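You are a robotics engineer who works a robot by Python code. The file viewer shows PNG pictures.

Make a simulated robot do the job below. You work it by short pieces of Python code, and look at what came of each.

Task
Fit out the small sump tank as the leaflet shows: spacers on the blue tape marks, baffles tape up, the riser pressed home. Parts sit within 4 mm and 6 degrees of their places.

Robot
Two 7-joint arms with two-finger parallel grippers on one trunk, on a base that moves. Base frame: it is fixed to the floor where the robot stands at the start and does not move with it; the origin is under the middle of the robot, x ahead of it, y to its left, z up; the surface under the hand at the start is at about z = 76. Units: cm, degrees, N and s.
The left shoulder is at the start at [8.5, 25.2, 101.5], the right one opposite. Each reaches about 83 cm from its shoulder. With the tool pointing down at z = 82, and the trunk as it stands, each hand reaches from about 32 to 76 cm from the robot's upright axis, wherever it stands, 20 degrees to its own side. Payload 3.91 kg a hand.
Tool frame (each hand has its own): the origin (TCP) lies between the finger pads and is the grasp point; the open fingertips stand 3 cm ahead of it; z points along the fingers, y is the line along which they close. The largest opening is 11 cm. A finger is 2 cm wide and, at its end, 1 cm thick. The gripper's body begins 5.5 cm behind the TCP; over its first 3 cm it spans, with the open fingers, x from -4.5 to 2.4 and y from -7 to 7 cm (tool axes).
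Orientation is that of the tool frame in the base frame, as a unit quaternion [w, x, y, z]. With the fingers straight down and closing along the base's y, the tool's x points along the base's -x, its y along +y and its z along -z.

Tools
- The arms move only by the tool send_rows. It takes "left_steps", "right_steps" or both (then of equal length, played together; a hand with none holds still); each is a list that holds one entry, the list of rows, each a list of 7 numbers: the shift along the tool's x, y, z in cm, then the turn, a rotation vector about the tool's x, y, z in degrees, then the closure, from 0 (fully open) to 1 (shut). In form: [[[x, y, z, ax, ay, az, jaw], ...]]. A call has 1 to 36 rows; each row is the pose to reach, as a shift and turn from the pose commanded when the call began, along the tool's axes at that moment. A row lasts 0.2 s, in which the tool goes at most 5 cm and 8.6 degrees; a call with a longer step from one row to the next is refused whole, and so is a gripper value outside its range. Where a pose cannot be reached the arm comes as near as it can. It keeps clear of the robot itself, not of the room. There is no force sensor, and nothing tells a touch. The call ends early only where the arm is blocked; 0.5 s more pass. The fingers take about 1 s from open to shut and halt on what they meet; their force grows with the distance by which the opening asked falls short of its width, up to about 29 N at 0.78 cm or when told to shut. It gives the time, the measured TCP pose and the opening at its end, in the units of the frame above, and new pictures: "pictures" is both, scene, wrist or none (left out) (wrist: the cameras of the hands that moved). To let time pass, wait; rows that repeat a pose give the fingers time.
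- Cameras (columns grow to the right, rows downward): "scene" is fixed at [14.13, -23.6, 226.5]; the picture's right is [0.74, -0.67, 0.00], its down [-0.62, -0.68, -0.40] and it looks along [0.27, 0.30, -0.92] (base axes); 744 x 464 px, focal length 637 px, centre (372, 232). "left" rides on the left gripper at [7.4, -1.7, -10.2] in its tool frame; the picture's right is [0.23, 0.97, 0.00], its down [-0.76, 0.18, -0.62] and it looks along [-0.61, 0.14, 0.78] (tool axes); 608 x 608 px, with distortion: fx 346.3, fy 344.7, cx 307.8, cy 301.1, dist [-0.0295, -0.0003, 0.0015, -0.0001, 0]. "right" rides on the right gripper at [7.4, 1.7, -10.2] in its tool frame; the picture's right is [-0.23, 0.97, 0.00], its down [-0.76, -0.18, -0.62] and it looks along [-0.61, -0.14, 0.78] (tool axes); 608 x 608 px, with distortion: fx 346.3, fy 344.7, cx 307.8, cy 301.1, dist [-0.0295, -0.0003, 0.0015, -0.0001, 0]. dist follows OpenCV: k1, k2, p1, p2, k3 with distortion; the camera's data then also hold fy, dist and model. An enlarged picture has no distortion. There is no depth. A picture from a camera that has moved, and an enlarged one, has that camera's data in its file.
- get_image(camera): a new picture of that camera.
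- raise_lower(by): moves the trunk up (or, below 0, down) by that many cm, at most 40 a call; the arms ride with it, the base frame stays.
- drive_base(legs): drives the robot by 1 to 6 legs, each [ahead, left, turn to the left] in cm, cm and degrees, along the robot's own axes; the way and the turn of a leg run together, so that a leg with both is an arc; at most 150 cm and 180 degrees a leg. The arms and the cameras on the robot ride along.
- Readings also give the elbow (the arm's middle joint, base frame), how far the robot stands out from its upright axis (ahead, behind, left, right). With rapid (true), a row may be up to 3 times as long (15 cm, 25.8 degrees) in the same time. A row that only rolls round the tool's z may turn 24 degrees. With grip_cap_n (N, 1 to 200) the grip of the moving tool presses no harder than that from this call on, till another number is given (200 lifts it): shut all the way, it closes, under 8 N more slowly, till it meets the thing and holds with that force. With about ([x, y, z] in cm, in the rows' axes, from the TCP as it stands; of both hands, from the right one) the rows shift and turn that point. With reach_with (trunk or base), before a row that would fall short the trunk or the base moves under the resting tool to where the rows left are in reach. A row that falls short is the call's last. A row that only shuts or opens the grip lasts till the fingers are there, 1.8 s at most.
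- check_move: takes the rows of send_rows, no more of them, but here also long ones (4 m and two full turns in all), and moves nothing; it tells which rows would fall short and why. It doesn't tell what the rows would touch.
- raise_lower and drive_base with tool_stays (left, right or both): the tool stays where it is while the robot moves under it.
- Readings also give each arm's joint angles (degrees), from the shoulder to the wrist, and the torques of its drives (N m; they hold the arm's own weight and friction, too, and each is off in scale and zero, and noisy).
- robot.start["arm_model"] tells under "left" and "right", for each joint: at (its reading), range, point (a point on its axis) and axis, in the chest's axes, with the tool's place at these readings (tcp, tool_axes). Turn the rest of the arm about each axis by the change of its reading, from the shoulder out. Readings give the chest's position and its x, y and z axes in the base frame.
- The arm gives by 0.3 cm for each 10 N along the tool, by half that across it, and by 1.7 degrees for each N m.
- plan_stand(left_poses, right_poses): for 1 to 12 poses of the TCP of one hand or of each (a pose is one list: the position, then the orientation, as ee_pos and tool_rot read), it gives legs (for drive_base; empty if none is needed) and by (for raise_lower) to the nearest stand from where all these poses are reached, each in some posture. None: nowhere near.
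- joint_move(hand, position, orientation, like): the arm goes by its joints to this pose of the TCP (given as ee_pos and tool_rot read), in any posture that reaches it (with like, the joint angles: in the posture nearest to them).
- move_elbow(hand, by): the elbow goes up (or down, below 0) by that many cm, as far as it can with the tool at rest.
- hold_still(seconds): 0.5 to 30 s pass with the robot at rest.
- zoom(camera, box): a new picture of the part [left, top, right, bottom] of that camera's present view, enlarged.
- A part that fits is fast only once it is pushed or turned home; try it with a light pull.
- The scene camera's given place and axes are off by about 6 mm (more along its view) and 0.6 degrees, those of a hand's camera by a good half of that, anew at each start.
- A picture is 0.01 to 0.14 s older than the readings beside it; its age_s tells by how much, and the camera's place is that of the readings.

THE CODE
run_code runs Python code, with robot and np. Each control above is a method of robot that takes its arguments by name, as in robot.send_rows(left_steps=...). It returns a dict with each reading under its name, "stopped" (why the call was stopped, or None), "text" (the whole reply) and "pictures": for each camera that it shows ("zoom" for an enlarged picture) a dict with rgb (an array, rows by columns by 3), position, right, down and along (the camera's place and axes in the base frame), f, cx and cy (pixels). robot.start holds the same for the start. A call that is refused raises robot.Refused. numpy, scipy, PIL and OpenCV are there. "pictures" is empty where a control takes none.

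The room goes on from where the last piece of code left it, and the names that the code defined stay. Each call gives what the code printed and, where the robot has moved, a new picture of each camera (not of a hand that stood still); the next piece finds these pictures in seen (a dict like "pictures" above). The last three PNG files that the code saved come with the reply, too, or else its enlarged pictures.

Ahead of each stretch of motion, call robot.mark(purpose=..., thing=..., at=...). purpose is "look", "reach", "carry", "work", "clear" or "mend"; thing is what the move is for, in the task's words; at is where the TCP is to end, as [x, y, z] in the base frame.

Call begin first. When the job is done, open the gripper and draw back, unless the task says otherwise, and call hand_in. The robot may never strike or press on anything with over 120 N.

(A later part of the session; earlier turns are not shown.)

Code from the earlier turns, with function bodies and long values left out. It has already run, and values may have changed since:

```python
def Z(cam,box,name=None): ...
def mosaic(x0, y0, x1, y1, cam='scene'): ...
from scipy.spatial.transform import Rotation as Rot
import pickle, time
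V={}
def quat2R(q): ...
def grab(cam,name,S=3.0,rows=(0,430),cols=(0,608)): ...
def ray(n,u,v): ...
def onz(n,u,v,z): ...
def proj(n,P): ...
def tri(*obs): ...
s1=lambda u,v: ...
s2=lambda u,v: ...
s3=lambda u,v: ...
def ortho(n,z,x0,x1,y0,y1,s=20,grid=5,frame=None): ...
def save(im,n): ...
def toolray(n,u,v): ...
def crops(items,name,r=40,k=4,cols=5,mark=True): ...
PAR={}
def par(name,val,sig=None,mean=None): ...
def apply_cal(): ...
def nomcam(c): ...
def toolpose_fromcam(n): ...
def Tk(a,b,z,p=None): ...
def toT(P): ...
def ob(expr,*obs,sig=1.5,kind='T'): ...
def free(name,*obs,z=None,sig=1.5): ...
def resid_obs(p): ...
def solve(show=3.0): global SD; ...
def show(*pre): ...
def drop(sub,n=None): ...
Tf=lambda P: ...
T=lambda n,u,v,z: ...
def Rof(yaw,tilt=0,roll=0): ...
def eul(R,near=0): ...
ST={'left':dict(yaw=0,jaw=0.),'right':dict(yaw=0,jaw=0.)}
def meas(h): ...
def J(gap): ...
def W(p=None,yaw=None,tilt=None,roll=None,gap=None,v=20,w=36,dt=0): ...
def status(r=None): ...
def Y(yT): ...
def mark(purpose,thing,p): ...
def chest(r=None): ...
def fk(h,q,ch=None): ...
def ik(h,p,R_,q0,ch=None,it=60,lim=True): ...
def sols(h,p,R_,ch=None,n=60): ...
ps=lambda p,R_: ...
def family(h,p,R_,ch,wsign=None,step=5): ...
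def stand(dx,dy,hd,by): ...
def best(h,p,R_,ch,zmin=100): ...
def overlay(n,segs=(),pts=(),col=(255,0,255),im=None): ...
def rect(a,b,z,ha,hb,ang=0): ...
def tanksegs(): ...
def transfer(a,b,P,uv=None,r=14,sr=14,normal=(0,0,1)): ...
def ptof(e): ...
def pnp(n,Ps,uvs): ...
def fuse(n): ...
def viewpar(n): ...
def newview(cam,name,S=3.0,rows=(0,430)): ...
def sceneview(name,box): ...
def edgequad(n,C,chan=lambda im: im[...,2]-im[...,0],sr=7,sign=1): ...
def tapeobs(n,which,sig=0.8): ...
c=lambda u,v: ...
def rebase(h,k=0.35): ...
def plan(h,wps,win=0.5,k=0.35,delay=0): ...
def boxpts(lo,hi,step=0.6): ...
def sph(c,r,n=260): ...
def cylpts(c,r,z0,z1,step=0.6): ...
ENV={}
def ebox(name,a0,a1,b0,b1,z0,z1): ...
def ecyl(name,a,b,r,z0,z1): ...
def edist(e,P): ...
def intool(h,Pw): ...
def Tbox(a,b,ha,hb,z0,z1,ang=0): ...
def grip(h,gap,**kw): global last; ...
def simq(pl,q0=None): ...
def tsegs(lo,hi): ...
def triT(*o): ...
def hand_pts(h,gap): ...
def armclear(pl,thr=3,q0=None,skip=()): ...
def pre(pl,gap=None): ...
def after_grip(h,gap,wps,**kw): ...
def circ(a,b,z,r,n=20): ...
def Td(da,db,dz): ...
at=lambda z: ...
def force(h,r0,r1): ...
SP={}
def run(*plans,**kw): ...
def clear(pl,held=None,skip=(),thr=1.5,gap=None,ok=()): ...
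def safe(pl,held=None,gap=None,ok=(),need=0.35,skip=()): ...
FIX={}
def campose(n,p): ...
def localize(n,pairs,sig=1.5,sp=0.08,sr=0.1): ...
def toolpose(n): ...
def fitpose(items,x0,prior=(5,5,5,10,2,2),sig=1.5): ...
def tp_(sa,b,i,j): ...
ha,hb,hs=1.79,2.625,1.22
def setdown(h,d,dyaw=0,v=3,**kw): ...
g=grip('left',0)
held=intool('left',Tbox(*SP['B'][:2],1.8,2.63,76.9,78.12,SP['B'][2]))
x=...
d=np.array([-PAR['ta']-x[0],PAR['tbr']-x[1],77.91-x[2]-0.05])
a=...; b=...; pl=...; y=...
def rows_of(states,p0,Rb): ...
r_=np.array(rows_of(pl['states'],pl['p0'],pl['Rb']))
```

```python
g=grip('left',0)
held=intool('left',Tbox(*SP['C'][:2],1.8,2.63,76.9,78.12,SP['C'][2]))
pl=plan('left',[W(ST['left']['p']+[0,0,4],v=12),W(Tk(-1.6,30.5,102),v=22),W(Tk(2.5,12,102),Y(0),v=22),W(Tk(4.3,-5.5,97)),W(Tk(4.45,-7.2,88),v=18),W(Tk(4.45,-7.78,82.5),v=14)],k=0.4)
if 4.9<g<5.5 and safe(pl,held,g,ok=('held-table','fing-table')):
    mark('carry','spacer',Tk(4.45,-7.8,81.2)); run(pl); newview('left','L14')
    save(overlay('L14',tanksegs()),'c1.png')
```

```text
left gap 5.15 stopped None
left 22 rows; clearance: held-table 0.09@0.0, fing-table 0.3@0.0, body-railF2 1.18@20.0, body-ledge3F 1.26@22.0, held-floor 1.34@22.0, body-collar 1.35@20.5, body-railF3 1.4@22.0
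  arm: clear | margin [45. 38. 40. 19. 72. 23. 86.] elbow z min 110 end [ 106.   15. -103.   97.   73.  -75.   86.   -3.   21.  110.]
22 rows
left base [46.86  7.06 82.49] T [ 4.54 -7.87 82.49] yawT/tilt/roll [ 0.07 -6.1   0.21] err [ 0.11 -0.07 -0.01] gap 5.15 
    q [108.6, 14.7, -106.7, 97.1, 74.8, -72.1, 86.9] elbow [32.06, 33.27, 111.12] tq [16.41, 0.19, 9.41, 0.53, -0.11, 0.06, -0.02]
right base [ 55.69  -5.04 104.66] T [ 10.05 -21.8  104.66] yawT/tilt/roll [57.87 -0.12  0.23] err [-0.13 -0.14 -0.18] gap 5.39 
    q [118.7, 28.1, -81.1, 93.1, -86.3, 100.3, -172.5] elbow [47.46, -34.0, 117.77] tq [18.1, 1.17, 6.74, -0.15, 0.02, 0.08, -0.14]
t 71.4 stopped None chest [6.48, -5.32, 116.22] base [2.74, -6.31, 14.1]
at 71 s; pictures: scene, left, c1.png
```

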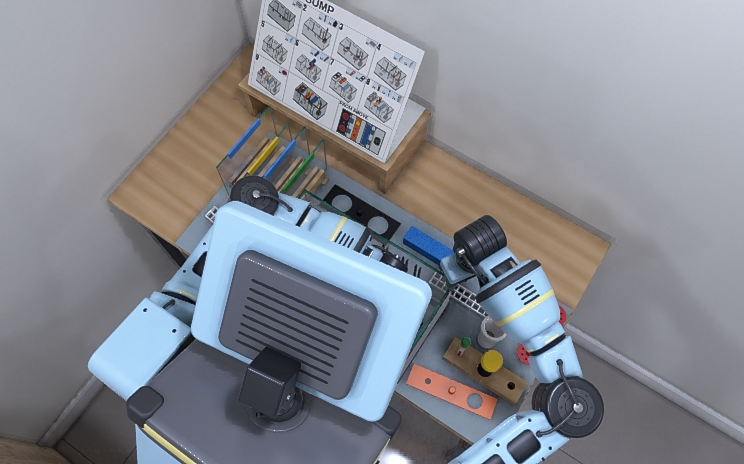

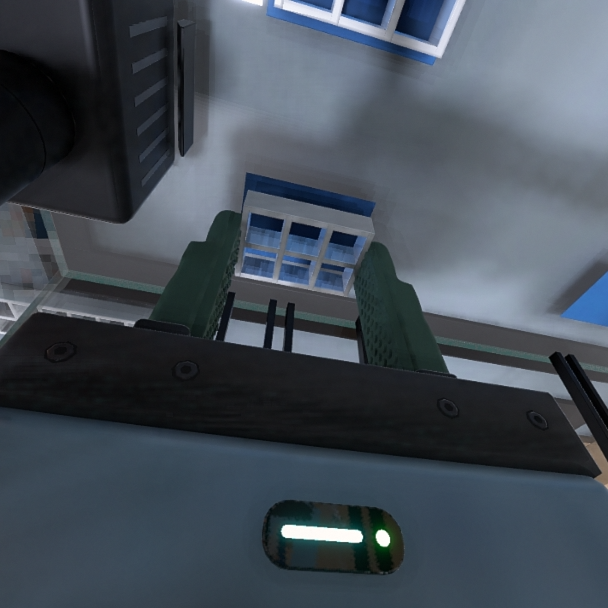

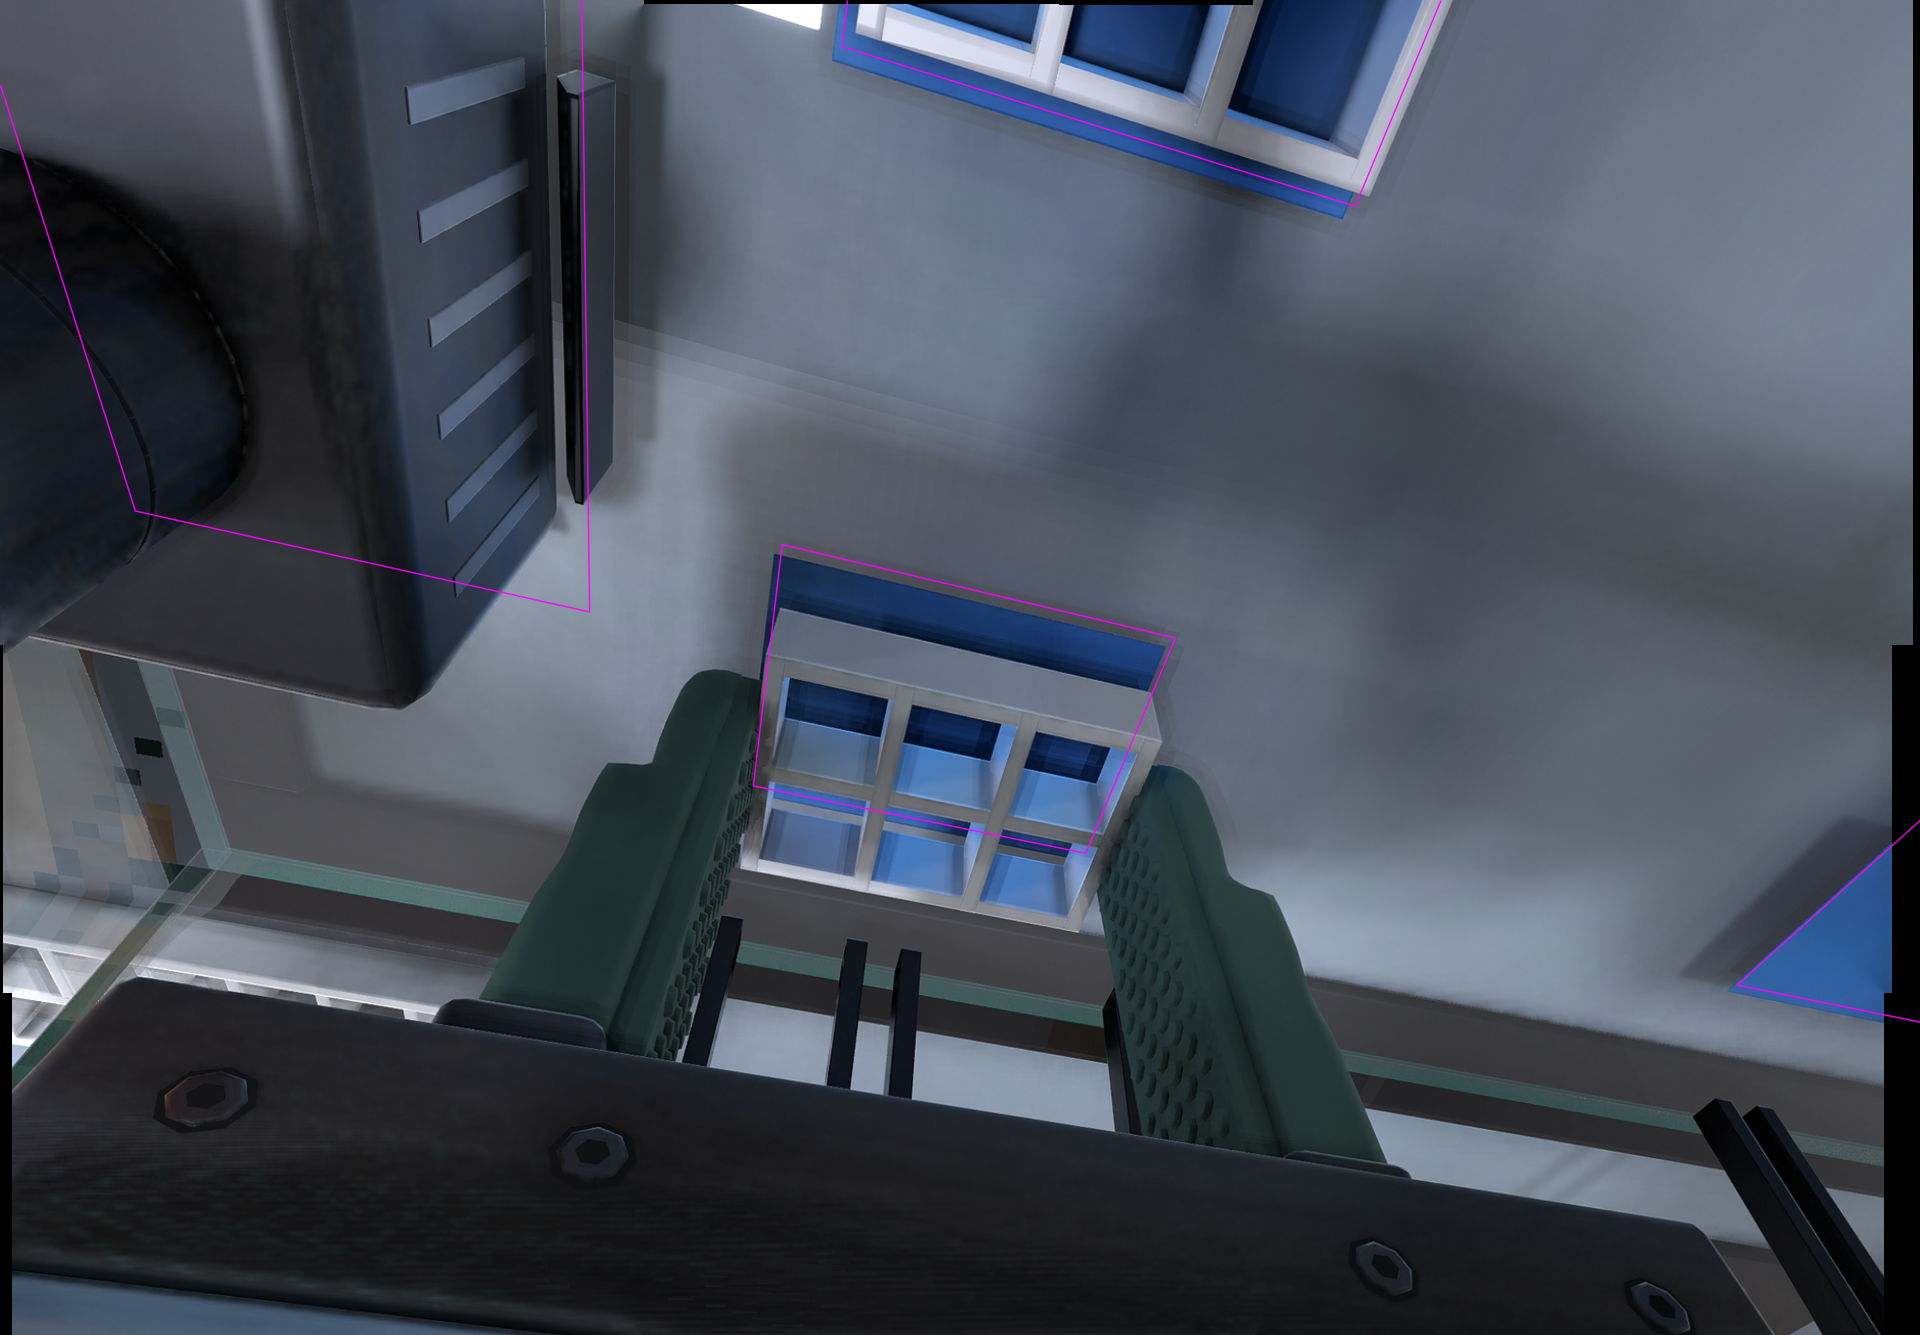

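```python
localize('L14',[(tp_(1,'tbr',-1,-1),(774,554)),(tp_(1,'tbr',-1,1),(1166,647)),(tp_(-1,'tbr',1,-1),(832,60)),(tp_(-1,'tbr',1,1),(1344,219)),(tp_(1,'tbl',1,-1),(1729,990))])
x=fitpose([('L14',(-ha,-hb,hs),(766,655)),('L14',(-ha,hb,hs),(1162,742)),('L14',(ha,hb,hs),(1078,932)),('L14',(ha,-hb,hs),(741,868)),('L14',(-ha,-hb,0),(780,608)),('L14',(-ha,hb,0),(1152,693))],[4.8,-7.8,79.2,0,0,0])
print('rails far',[T('L14',*q,78.2) for q in [(721,916),(742,919),(846,939),(868,942),(900,949),(921,952)]])
d=np.array([PAR['ta']-x[0],PAR['tbr']-x[1],77.91-x[2]-0.03]); print(d)
if np.abs(d[:2]).max()<0.4 and -1.6<d[2]<-0.9:
    setdown('left',d,-x[3],quiet=True); newview('left','L15'); crops([('L15',960,740)],'c2.png',r=260,k=2,cols=1,mark=False)
    ebox('spFR',3,6.6,-10.45,-5.2,77.9,79.15); ENV.pop('spD')
    a,b,y=SP['D']; p=ST['left']['p']
    pl=after_grip('left',6.7,[W(p+[0,0,4],v=14),W(Tk(3.8,-6,94),v=22),W(Tk(2,8,102),v=22),W(Tk(a-.3,b-2,102),Y(y),-6,v=22),W(Tk(a-.3,b,95)),W(Tk(a-.3,b,84),v=20),W(Tk(a-.3,b,80.22),v=8)],k=0)
    if safe(pl,ok=('fing-table','fing-floor','fing-spFR')):
        mark('reach','spacer',Tk(a-.3,b,80.2)); run(pl); newview('left','L16')
        save(overlay('L16',rect(a,b,78.12,1.8,2.63,y))[400:1100,400:1500],'c1.png')
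```

```text
L14 corr [-0.13  0.03 -0.05  0.03  0.05  0.03] res px [0.6 1.2 0.6 0.4 0.6] TCP [ 4.38 -7.83 82.48] cmd [ 4.45 -7.78 82.5 ]
pose [ 4.7  -7.82 78.99 -0.02 -0.12  0.08] ± [0.03 0.01 0.04 0.32 0.55 0.52] res [0.5 0.3 0.7 0.6 0.9 0.6]
rails far [array([  9.52, -10.87,  78.2 ]), array([  9.5, -10.5,  78.2]), array([ 9.52, -8.58, 78.2 ]), array([ 9.5 , -8.17, 78.2 ]), array([ 9.53, -7.56, 78.2 ]), array([ 9.5 , -7.16, 78.2 ])]
[ 0.09  0.01 -1.11]
left 25 rows; clearance: fing-table 0.33@25.0, fing-floor 0.44@0.0, fing-spFR 0.67@2.0, fing-pump 0.8@1.0, body-railF2 1.1@2.0, body-ledge3F 1.15@2.0, body-railF3 1.33@0.0, body-collar 1.34@3.0, body-spigot 1.47@0.0
  arm: clear | margin [40. 37. 32. 19. 70. 23. 85.] elbow z min 110 end [ 111.   84. -115.  104.   80.  -57.   18.  -30.   48.  114.]
25 rows
left base [28.54 52.81 80.23] T [-1.69 41.01 80.23] yawT/tilt/roll [-5.13 -6.09  0.16] err [-0.1   0.08  0.01] gap 6.77 
    q [106.3, 84.9, -109.9, 104.2, 79.6, -56.7, 17.7] elbow [-0.93, 53.12, 113.58] tq [8.25, 2.89, 8.52, 0.59, -0.06, 0.05, 0.01]
right base [ 55.67  -5.04 104.68] T [ 10.03 -21.8  104.68] yawT/tilt/roll [57.87 -0.12  0.23] err [-0.15 -0.14 -0.16] gap 5.39 
    q [118.5, 28.1, -81.2, 93.1, -86.4, 100.2, -172.5] elbow [47.5, -34.2, 117.81] tq [17.87, 1.08, 6.67, -1.02, 0.0, 0.03, -0.07]
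t 78.1 stopped None chest [6.49, -5.17, 116.38] base [2.74, -6.31, 14.1]
at 78 s; pictures: scene, left, c2.png, c1.png
```

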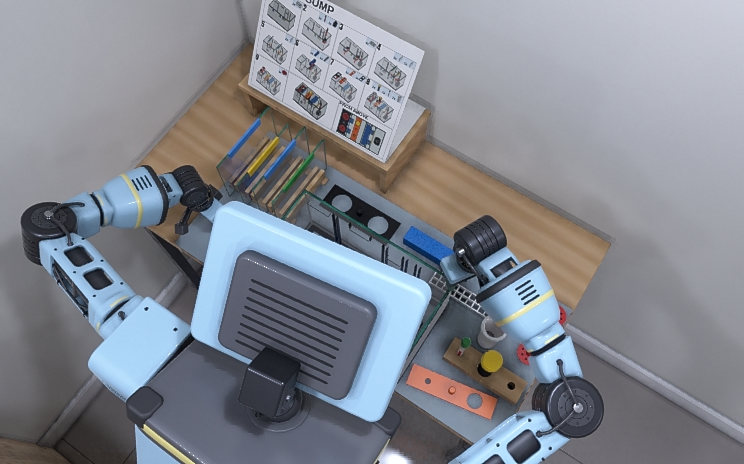

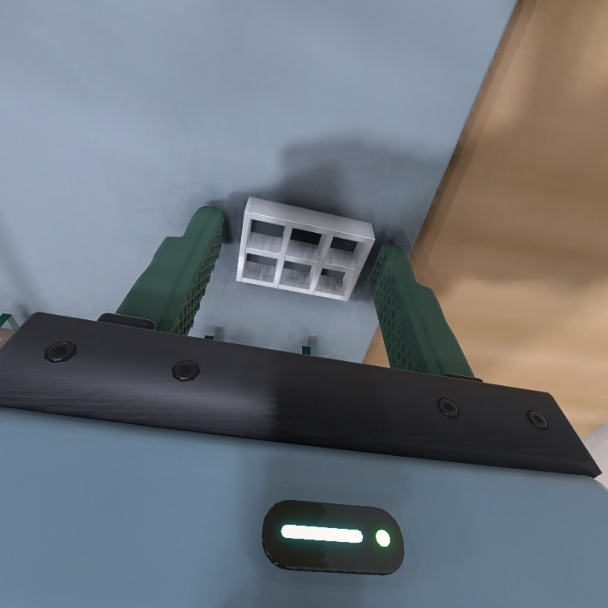

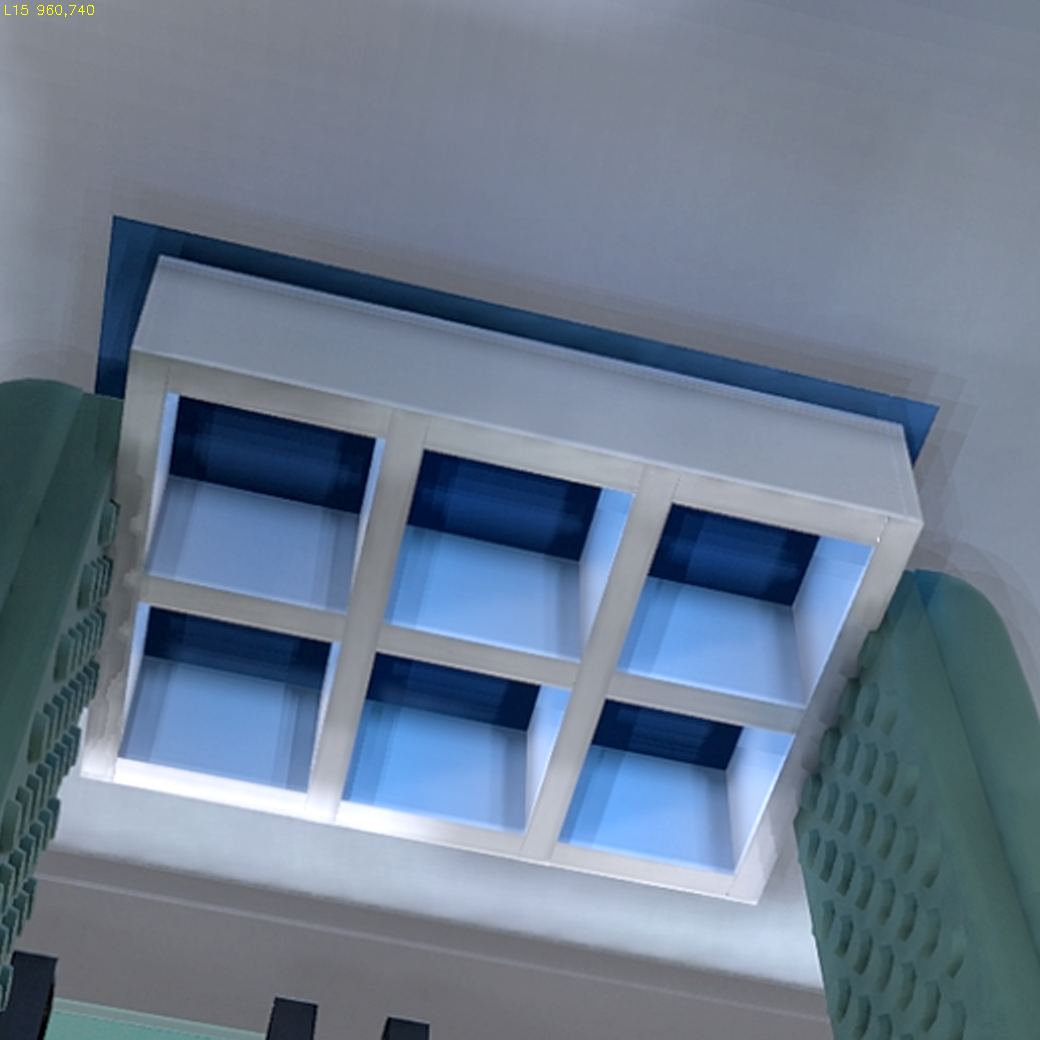

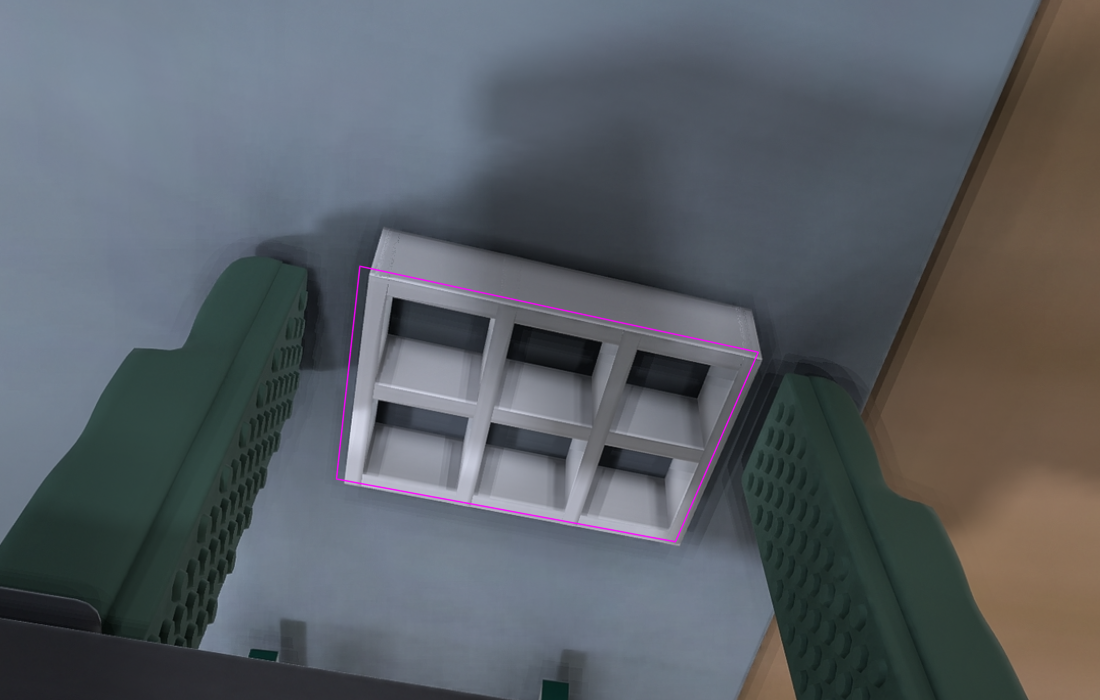

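```python
g=grip('left',0)
held=intool('left',Tbox(*SP['D'][:2],1.8,2.63,76.9,78.12,SP['D'][2]))
w=[W(ST['left']['p']+[0,0,4],v=12),W(Tk(-1.6,38,102),v=22),W(Tk(3.8,13,102),Y(0),v=22),W(Tk(4.45,11.16,96)),W(Tk(4.45,11.16,82.5),v=16)]
full=plan('left',w+[W(Tk(4.45,11.16,81.2))],k=0.3)
if 4.9<g<5.5 and safe(full,held,g,ok=('held-table','fing-table','held-floor','fing-floor')):
    pl=plan('left',w,k=0)
    mark('carry','spacer',Tk(4.45,11.16,81.2)); run(pl); newview('left','L17')
    save(overlay('L17',tanksegs()),'c1.png')
```

```text
left gap 5.19 stopped None
left 20 rows; clearance: held-floor 0.02@20.0, held-table 0.09@0.0, fing-floor 0.25@20.0, fing-table 0.33@0.0, body-railF0 1.19@17.5, body-ledge1F 1.24@17.5
  arm: {('fore', 'wallL'): (1.1, 19)} | margin [ 44.  56.  37.  22.  72.  23. 101.] elbow z min 110 end [ 104.   45. -104.  111.   69.  -70.   71.  -11.   37.  110.]
20 rows
left base [41.97 25.41 82.4 ] T [ 4.42 11.12 82.4 ] yawT/tilt/roll [-0.19 -6.25 -0.14] err [-0.01 -0.05 -0.1 ] gap 5.19 
    q [109.4, 45.7, -107.7, 112.4, 71.2, -69.5, 71.6] elbow [20.68, 46.9, 111.74] tq [13.91, 0.64, 8.49, 1.27, -0.23, 0.07, 0.0]
right base [ 55.67  -5.04 104.71] T [ 10.03 -21.8  104.71] yawT/tilt/roll [57.87 -0.28  0.2 ] err [-0.15 -0.14 -0.13] gap 5.39 
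    q [119.2, 28.1, -80.9, 93.2, -86.2, 100.6, -172.4] elbow [47.54, -34.29, 117.83] tq [17.06, 0.88, 5.87, -0.56, -0.03, -0.04, -0.08]
t 83.5 stopped None chest [6.61, -5.21, 115.98] base [2.74, -6.31, 14.1]
at 83 s; pictures: scene, left, c1.png
```

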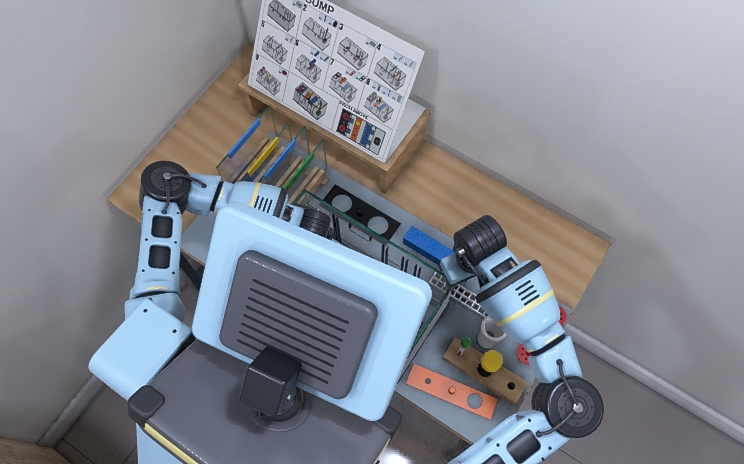

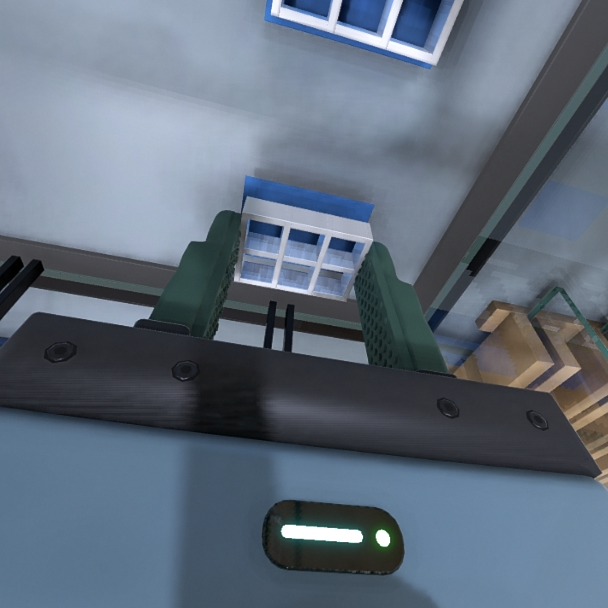

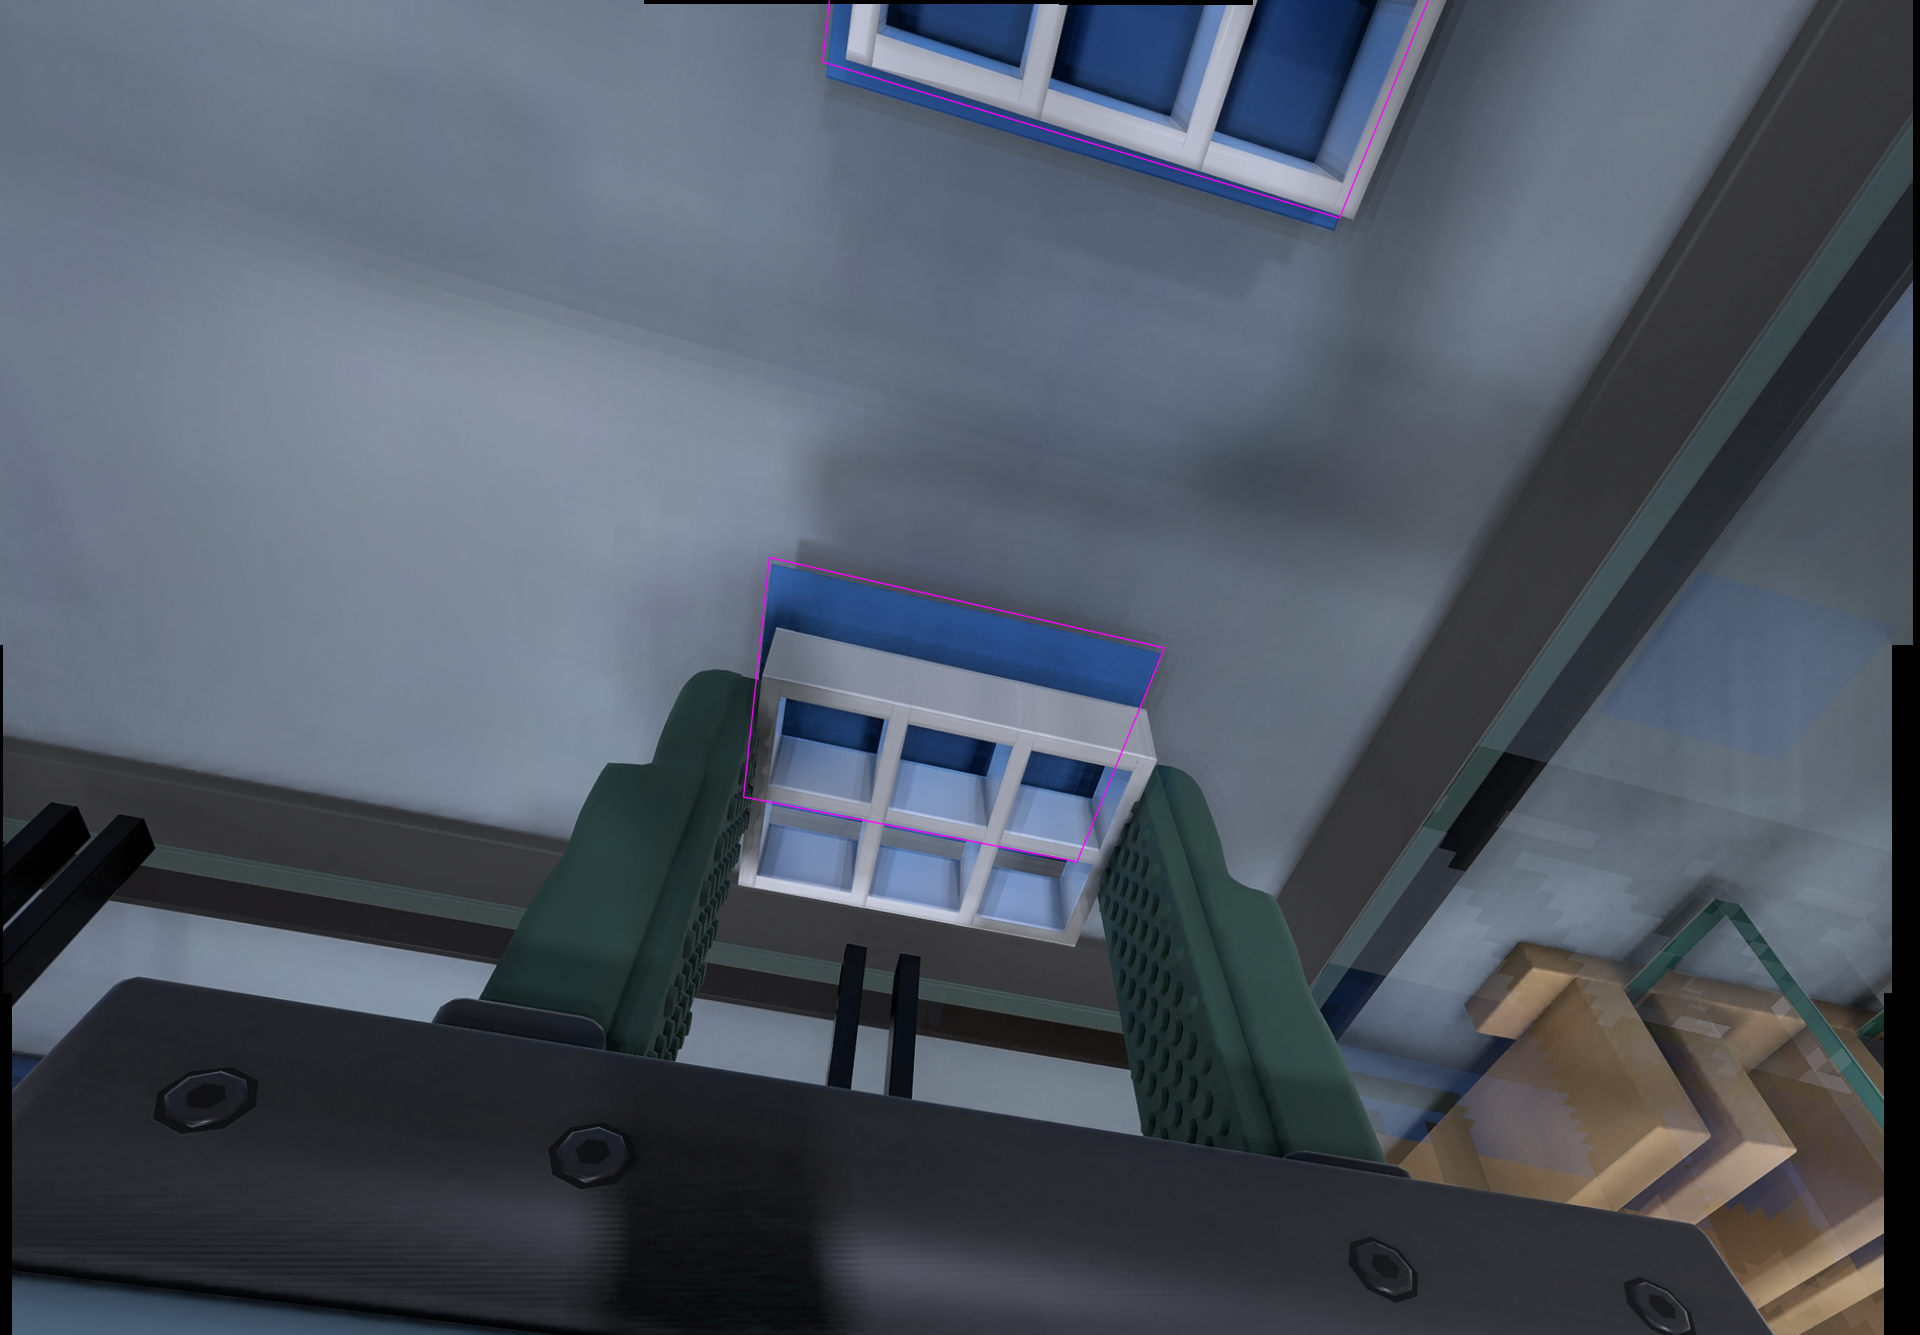

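```python
L17p=[(tp_(1,'tbl',-1,-1),(771,564)),(tp_(1,'tbl',-1,1),(1161,653)),(tp_(-1,'tbl',1,-1),(826,76)),(tp_(-1,'tbl',1,1),(1335,231))]
localize('L17',L17p)
x=fitpose([('L17',(-ha,-hb,hs),(762,674)),('L17',(-ha,hb,hs),(1157,761)),('L17',(ha,hb,hs),(1074,946)),('L17',(ha,-hb,hs),(738,884)),('L17',(-ha,-hb,0),(777,628)),('L17',(-ha,hb,0),(1147,713))],[4.8,11.16,79.2,0,0,0])
d=np.array([PAR['ta']-x[0],PAR['tbl']-x[1],77.91-x[2]-0.03]); print(d)
if np.abs(d[:2]).max()<0.4 and -1.6<d[2]<-0.8:
    setdown('left',d,-x[3],quiet=True); newview('left','L18'); crops([('L18',960,740)],'c2.png',r=260,k=2,cols=1,mark=False)
    ebox('spFL',3,6.6,8.5,13.8,77.9,79.15)
for n,pairs in (('L17',L17p),('L14',[(tp_(1,'tbr',-1,-1),(774,554)),(tp_(1,'tbr',-1,1),(1166,647)),(tp_(-1,'tbr',1,-1),(832,60)),(tp_(-1,'tbr',1,1),(1344,219)),(tp_(1,'tbl',1,-1),(1729,990))]),
  ('L11',[(tp_(-1,'tbr',1,1),(780,551)),(tp_(-1,'tbr',1,-1),(1170,642)),(tp_(1,'tbr',-1,1),(841,59)),(tp_(1,'tbr',-1,-1),(1350,219))]),
  ('L8',[(tp_(-1,'tbl',1,1),(766,543)),(tp_(-1,'tbl',1,-1),(1158,636)),(tp_(1,'tbl',-1,1),(819,39)),(tp_(1,'tbl',-1,-1),(1342,204)),(tp_(-1,'tbr',-1,1),(1724,978))])):
    FIX.pop(n); viewpar(n)
    for e,uv in pairs: ob(e,(n,*uv))
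for k,v in dict(sl0=11.17,sl1=-2.51,sl2=-7.81,sl3=-11.18,si=0.3,so=0.7,ar=9.5,zrb=78.2).items(): par(k,v)
def railobs(n,s,k,pts):
    for off,uv in zip(('-so','-si','+si','+so'),pts):
        if uv: ob(f'({s}*ar,sl{k}{off},zrb)',(n,*uv))
railobs('L8',-1,0,[(915,936),(892,933),(862,925),(840,923)]);railobs('L11',-1,2,[(926,947),(903,944),(872,937),(850,935)]);railobs('L11',-1,3,[(1093,979),(1072,976),(1043,969),(1023,967)])
railobs('L14',1,2,[(846,939),(868,942),(900,949),(921,952)]);railobs('L14',1,3,[None,None,(721,916),(742,919)]);railobs('L17',1,0,[(846,943),(867,946),(899,953),(920,956)]);railobs('L17',1,1,[(51,802),(76,805),(119,815),(143,818)])
railobs('L8',-1,1,[(1550,1054),(1533,1051),(1505,1047),(1488,1044)]);railobs('L14',1,0,[(1716,1098),(1732,1101),(1758,1106),(1773,1109)])
t0=time.time();solve(show=3.5);print(time.time()-t0);show('left','t','z','A','B','s'+'l','si','so','ar','f','rg','ra','rb','ry','l','g2')
for n in ('L8','L11','L14','L17'): print(n,toT(toolpose(n)[0]),toT(V[n]['cmd'][0]))
```

```text
L17 corr [-0.1  -0.06  0.06 -0.02  0.03  0.06] res px [0.4 1.2 1.2 0.7] TCP [ 4.24 11.14 82.46] cmd [ 4.45 11.16 82.5 ]
pose [ 4.8  11.16 79.08 -0.23  0.3  -0.05] ± [0.03 0.01 0.04 0.32 0.55 0.53] res [0.8 0.2 1.  0.7 0.2 1.1]
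[-0.01 -0.   -1.2 ]
rms 0.8 270
   (-fw,-5.5,fz) R0 [615. 927.] [3.6  0.54]
   (-fw,5.5,fz) L0 [1268.  904.] [-4.21  1.47]
   (bp4_a,bp4_b,zpl) L0 [711. 829.] [-1.86  3.08]
8.148557901382446
left_t0=0.16±0.02; left_r0=0.16±0.07; left_t1=0.13±0.05; left_r1=0.45±0.06; left_t2=-0.08±0.06; left_r2=0.09±0.05; tx=40.48±0.02; ty=13.55±0.02; th=14.54±0.05; fw=0.97±0.02; fz=2.87±0.08; zf=77.93±0.08; zt=95.82±0.08; zm=77.03±0.16; ta=4.79±0.01; tbl=11.16±0.02; tbr=-7.82±0.02; Ao=11.14±0.02; Bo=20.14±0.02; Ai=10.47±0.02; Bi=19.47±0.03; zpl=77.26±0.10; zsp=78.14±0.09; zrt=93.70±0.08; lid1_a=11.71±0.08; lid1_b=-41.99±0.07; lid1_z=79.88±0.17; lid2_a=23.10±0.11; lid2_b=-42.72±0.07; lid2_z=79.75±0.17; rg2_a=10.45±0.03; rg2_b=-3.19±0.03; rg1_a=10.47±0.03; rg1_b=-1.83±0.03; ra1_a=10.46±0.05; ra1_b=11.85±0.04; ra2_a=10.44±0.05; ra2_b=10.51±0.04; zc=79.35±0.09; zst=79.83±0.12; ther_a=2.22±0.04; ther_b=-28.46±0.05; ther_z=91.38±0.11; sock1_a=9.25±0.08; sock1_b=-32.12±0.06; sock1_z=88.05±0.15; l1z=92.90±0.10; l1r=12.68±0.03; l1l=18.66±0.05; l2z=92.86±0.10; l2r=1.60±0.04; l2l=6.83±0.04; l3z=89.06±0.11; l3r=-6.96±0.04; l3l=-3.34±0.04; g2z=94.52±0.09; g2l=7.14±0.04; g2r=1.28±0.04; rb1=-7.14±0.03; rb2=-8.47±0.03; ry1=-10.53±0.04; ry2=-11.83±0.06; zry=93.68±0.09; sl0=11.18±0.02; sl1=-2.52±0.04; sl2=-7.83±0.02; sl3=-11.22±0.03; si=0.32±0.01; so=0.72±0.01; ar=9.82±0.03; zrb=77.91±0.09
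L8 [-4.43 11.05 82.52] [-4.44 11.15 82.6 ]
L11 [-4.44 -7.72 82.57] [-4.45 -7.71 82.5 ]
L14 [ 4.43 -7.84 82.46] [ 4.45 -7.79 82.5 ]
L17 [ 4.28 11.14 82.46] [ 4.44 11.15 82.5 ]
at 84 s; pictures: scene, left, c2.png
```

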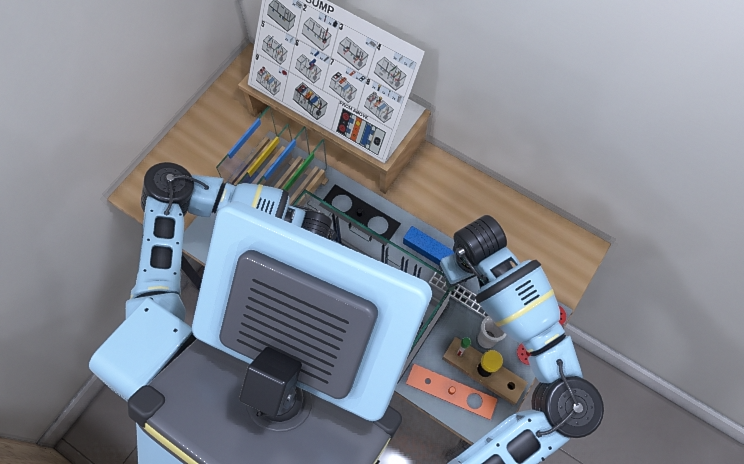

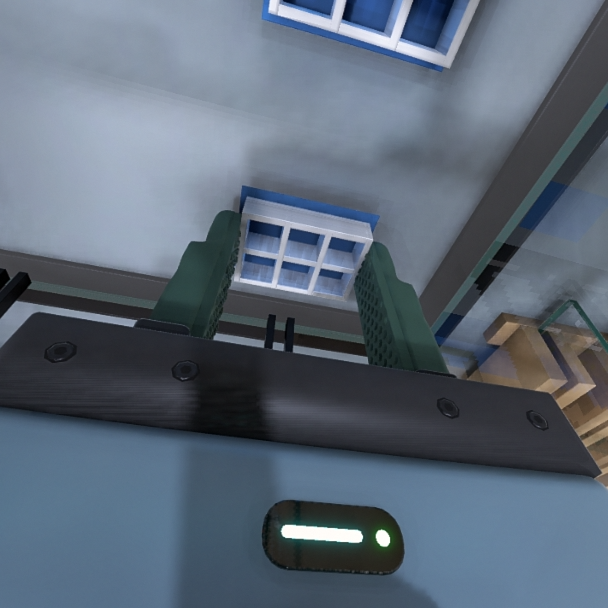

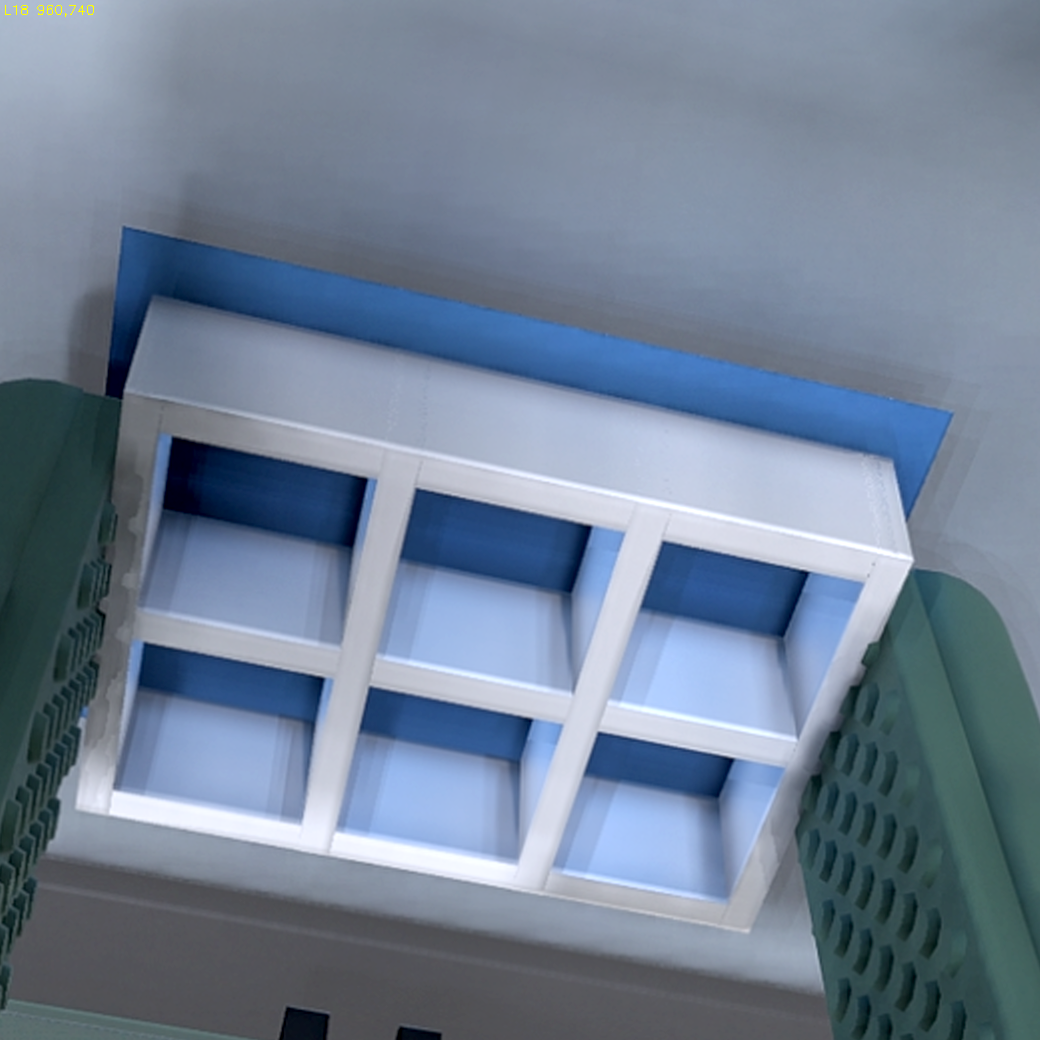

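```python
print('shelf leg',T('S0',572+780,203+480,76.5),'shelf top corner',[T('S0',580+780,70+480,z) for z in (90,94,98)])
crops([('L2',1454,638),('L2',1347,318),('L2',1622,412),('L2',1433,93),('L0',1413,777),('L0',1620,791),('L0',1745,722),('L13',797,1062),('L13',1080,1112),('L17',1722,903),
 ('S4',433,649),('S4',741,265),('S4',318,570),('S4',630,188),('S4',222,543),('S4',528,176),('S4',101,434),('S4',419,66),('L16',665,1062),('L16',957,1090)],'c1.png',r=30,k=6,cols=5)
```

```text
shelf leg [28.56  9.09 76.5 ] shelf top corner [array([27.98,  8.6 , 90.  ]), array([26.12,  7.48, 94.  ]), array([24.25,  6.36, 98.  ])]
at 84 s; pictures: c1.png
```

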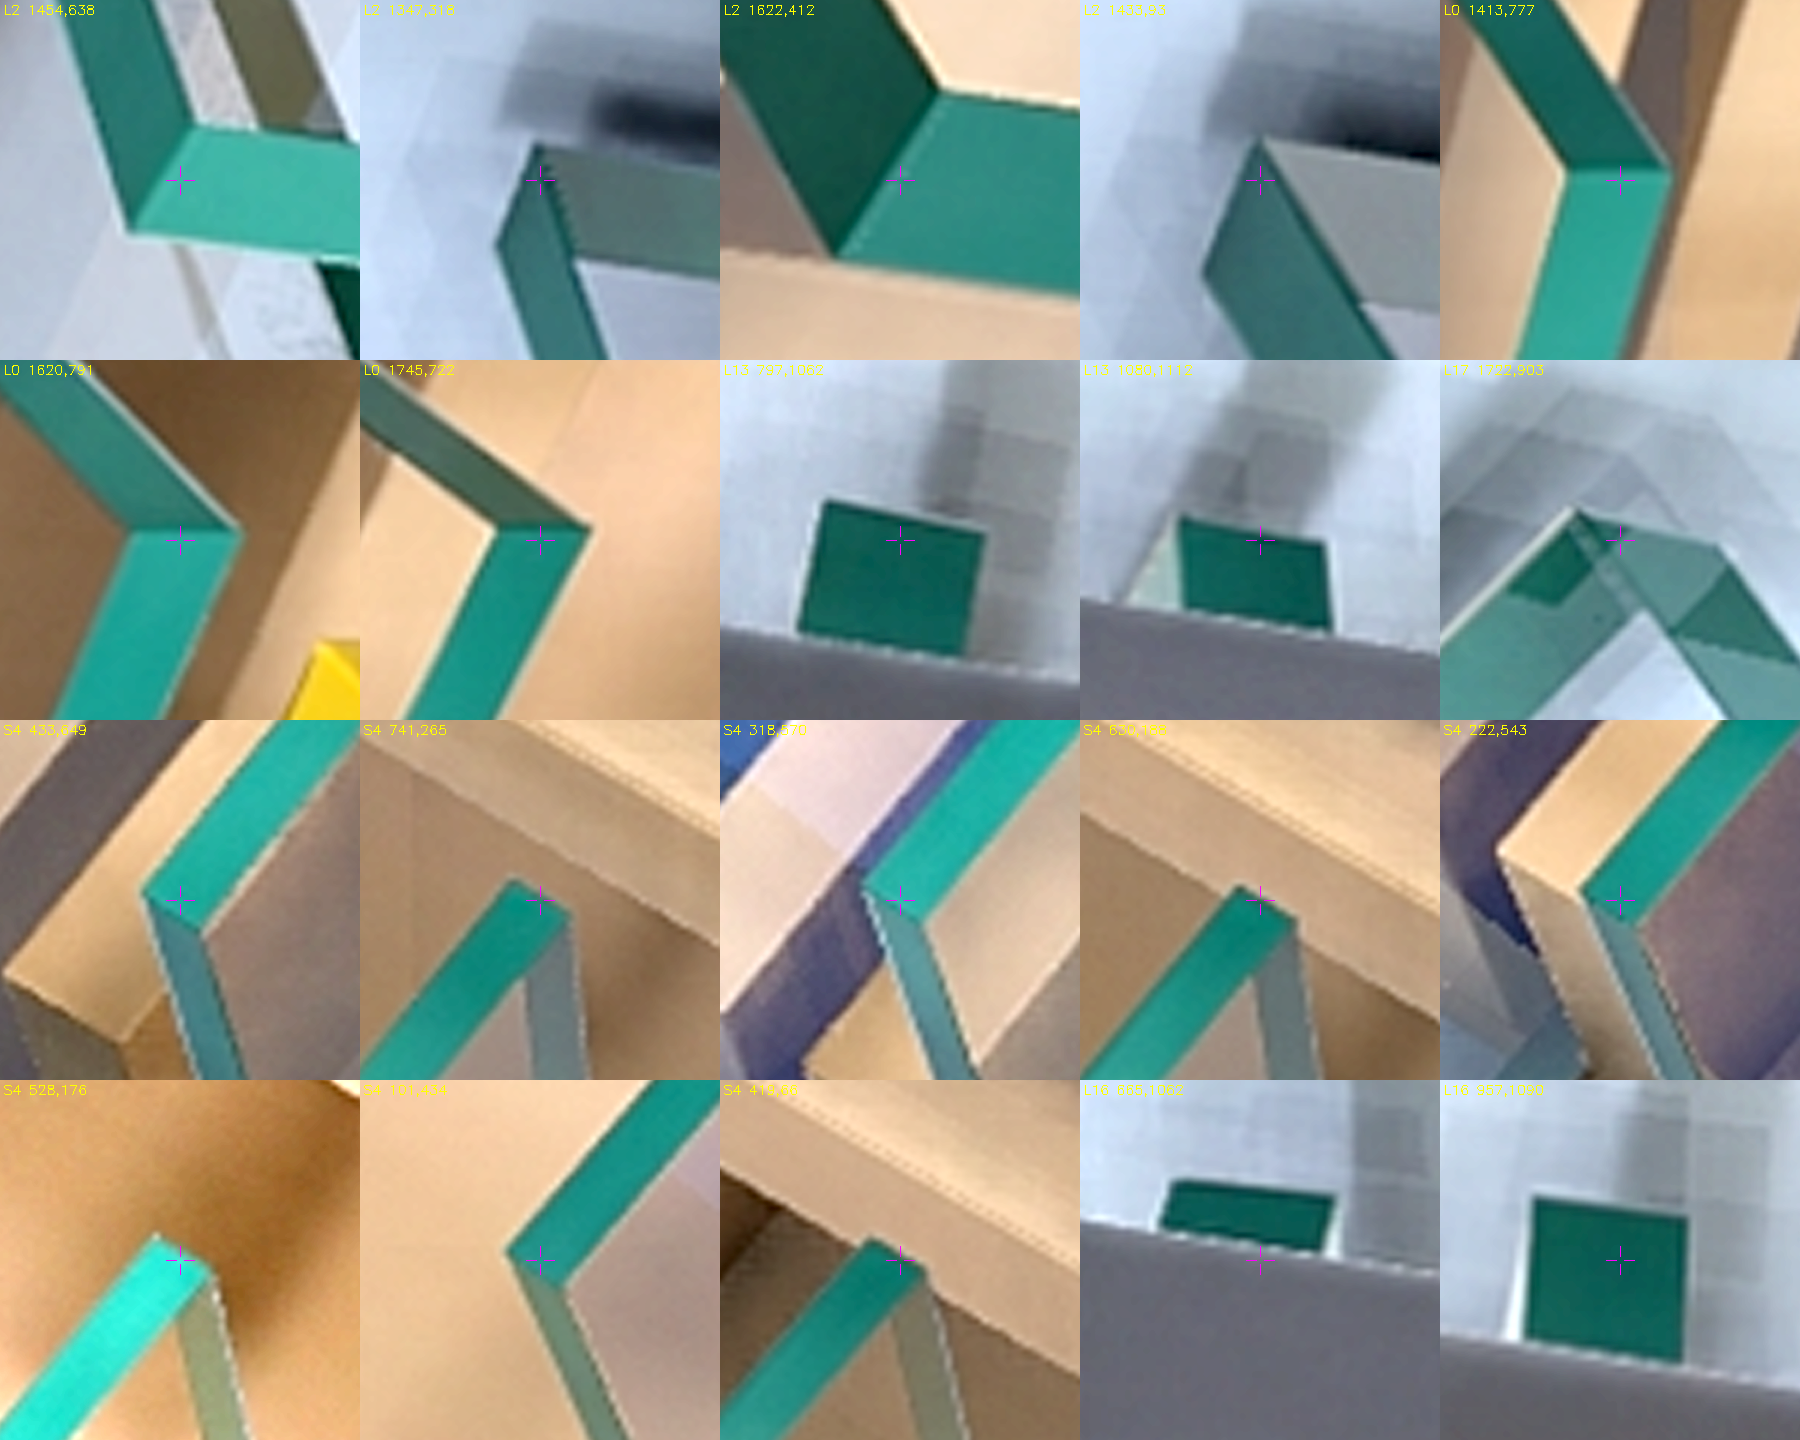

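```python
par('Lb',20.55);par('zbb',77.5)
for k,(bt,bb,z) in dict(G=(25.5,25.7,92.7),B2=(30.8,31.2,93.65),Yw=(36.7,36.7,89.5),B1=(41.7,42.2,93.65)).items():
    par(f'q{k}_a',5.08);par(f'q{k}_bt',bt);par(f'q{k}_bb',bb);par(f'q{k}_df',0,0.3)
par('qG_z',92.7);par('qB_z',93.65);par('qYw_z',89.5)
def bobs(k,zk,top=(),bot=(),far=()):
    ob(f'(q{k}_a,q{k}_bt,{zk})',*top); ob(f'(q{k}_a,q{k}_bb,zbb)',*bot); ob(f'(q{k}_a+Lb,q{k}_bt+q{k}_df,{zk})',*far)
bobs('G','qG_z',[('L2',1451.2,637.8),('L0',1412.7,775.3),('S4',431.6,651.2)],[('L2',1343.4,320.3),('L17',1726.3,900.8)],[('S4',741.5,264.3)])
bobs('B2','qB_z',[('L2',1620.1,410.9),('L0',1621.3,789.5),('S4',316.4,570.6)],[('L2',1428.3,97.2),('L13',797.9,1058.2)],[('S4',631.5,188.5)])
bobs('Yw','qYw_z',[('L0',1745.8,720.1),('S4',219.9,544.8)],[('L13',1078.7,1110.3),('L16',664.1,1049.9)],[('S4',528.7,174.8)])
bobs('B1','qB_z',[('S4',100.2,435.7)],[('L16',955.6,1081.2)],[('S4',419,65.1)])
viewpar('L13');viewpar('L16')
for i,uv in ((1,(780,666)),(2,(1179,753)),(3,(1092,945)),(4,(752,880))): ob(f'(spC{i}_a,spC{i}_b,zsp)',('L13',*uv))
ob('(spD1_a,spD1_b,zsp)',('L13',1423,806),('L16',770,674));ob('(spD2_a,spD2_b,zsp)',('L13',1715,910),('L16',1162,759))
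solve(show=3.5);show('q','Lb','zbb')
print('thick',T('L13',797+(824-900)/6,1062+(499-540)/6,PAR['zbb'])-T('L13',797+87/6,1062-5/6,PAR['zbb']),T('L2',1622+7,412-15,PAR['qB_z'])-T('L2',1622-65/6,412+77/6,PAR['qB_z']))
ebox('shelf',27.8,49,8.3,68,70,90.6);ebox('leaflet',29.5,49,8.3,68,70,125)
for s,nm in ((1,'F'),(-1,'N')):
    for i in range(4):
        ENV.pop(f'rail{nm}{i}',None); b=PAR[f'sl{i}']
        for t in (1,-1): ebox(f'rail{nm}{i}{"l" if t>0 else "r"}',*sorted([s*9.82,s*10.47]),*sorted([b+t*.32,b+t*.72]),78,93.7)
```

```text
rms 0.79 298
   (-fw,-5.5,fz) R0 [615. 927.] [3.83 0.72]
   (fw,5.5,fz) L0 [1321.  801.] [-3.51  0.74]
   (-fw,5.5,fz) L0 [1268.  904.] [-4.37  1.52]
   (bp4_a,bp4_b,zpl) L0 [711. 829.] [-1.91  3.04]
Lb=20.81±0.05; zbb=77.72±0.08; qG_a=5.00±0.02; qG_bt=25.49±0.03; qG_bb=25.86±0.04; qG_df=0.04±0.07; qB2_a=5.00±0.03; qB2_bt=30.87±0.03; qB2_bb=31.25±0.03; qB2_df=0.03±0.07; qYw_a=5.00±0.04; qYw_bt=36.66±0.09; qYw_bb=36.64±0.04; qYw_df=0.04±0.08; qB1_a=5.00±0.04; qB1_bt=41.69±0.08; qB1_bb=42.04±0.05; qB1_df=0.01±0.09; qG_z=92.69±0.09; qB_z=93.70±0.09; qYw_z=89.72±0.14
thick [-0.03 -0.5   0.  ] [0.01 0.47 0.  ]
at 84 s; pictures: none, as the robot has not moved
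```

```python
crops([('L2',715,835),('L2',1590,935),('R8',995,730),('R0',760,170),('R0',1195,1005),('L1',1385,35),('L0',1205,1000),('S0',872,668)],'c1.png',r=55,k=4,cols=4,mark=False)
```

```text
at 84 s; pictures: c1.png
```

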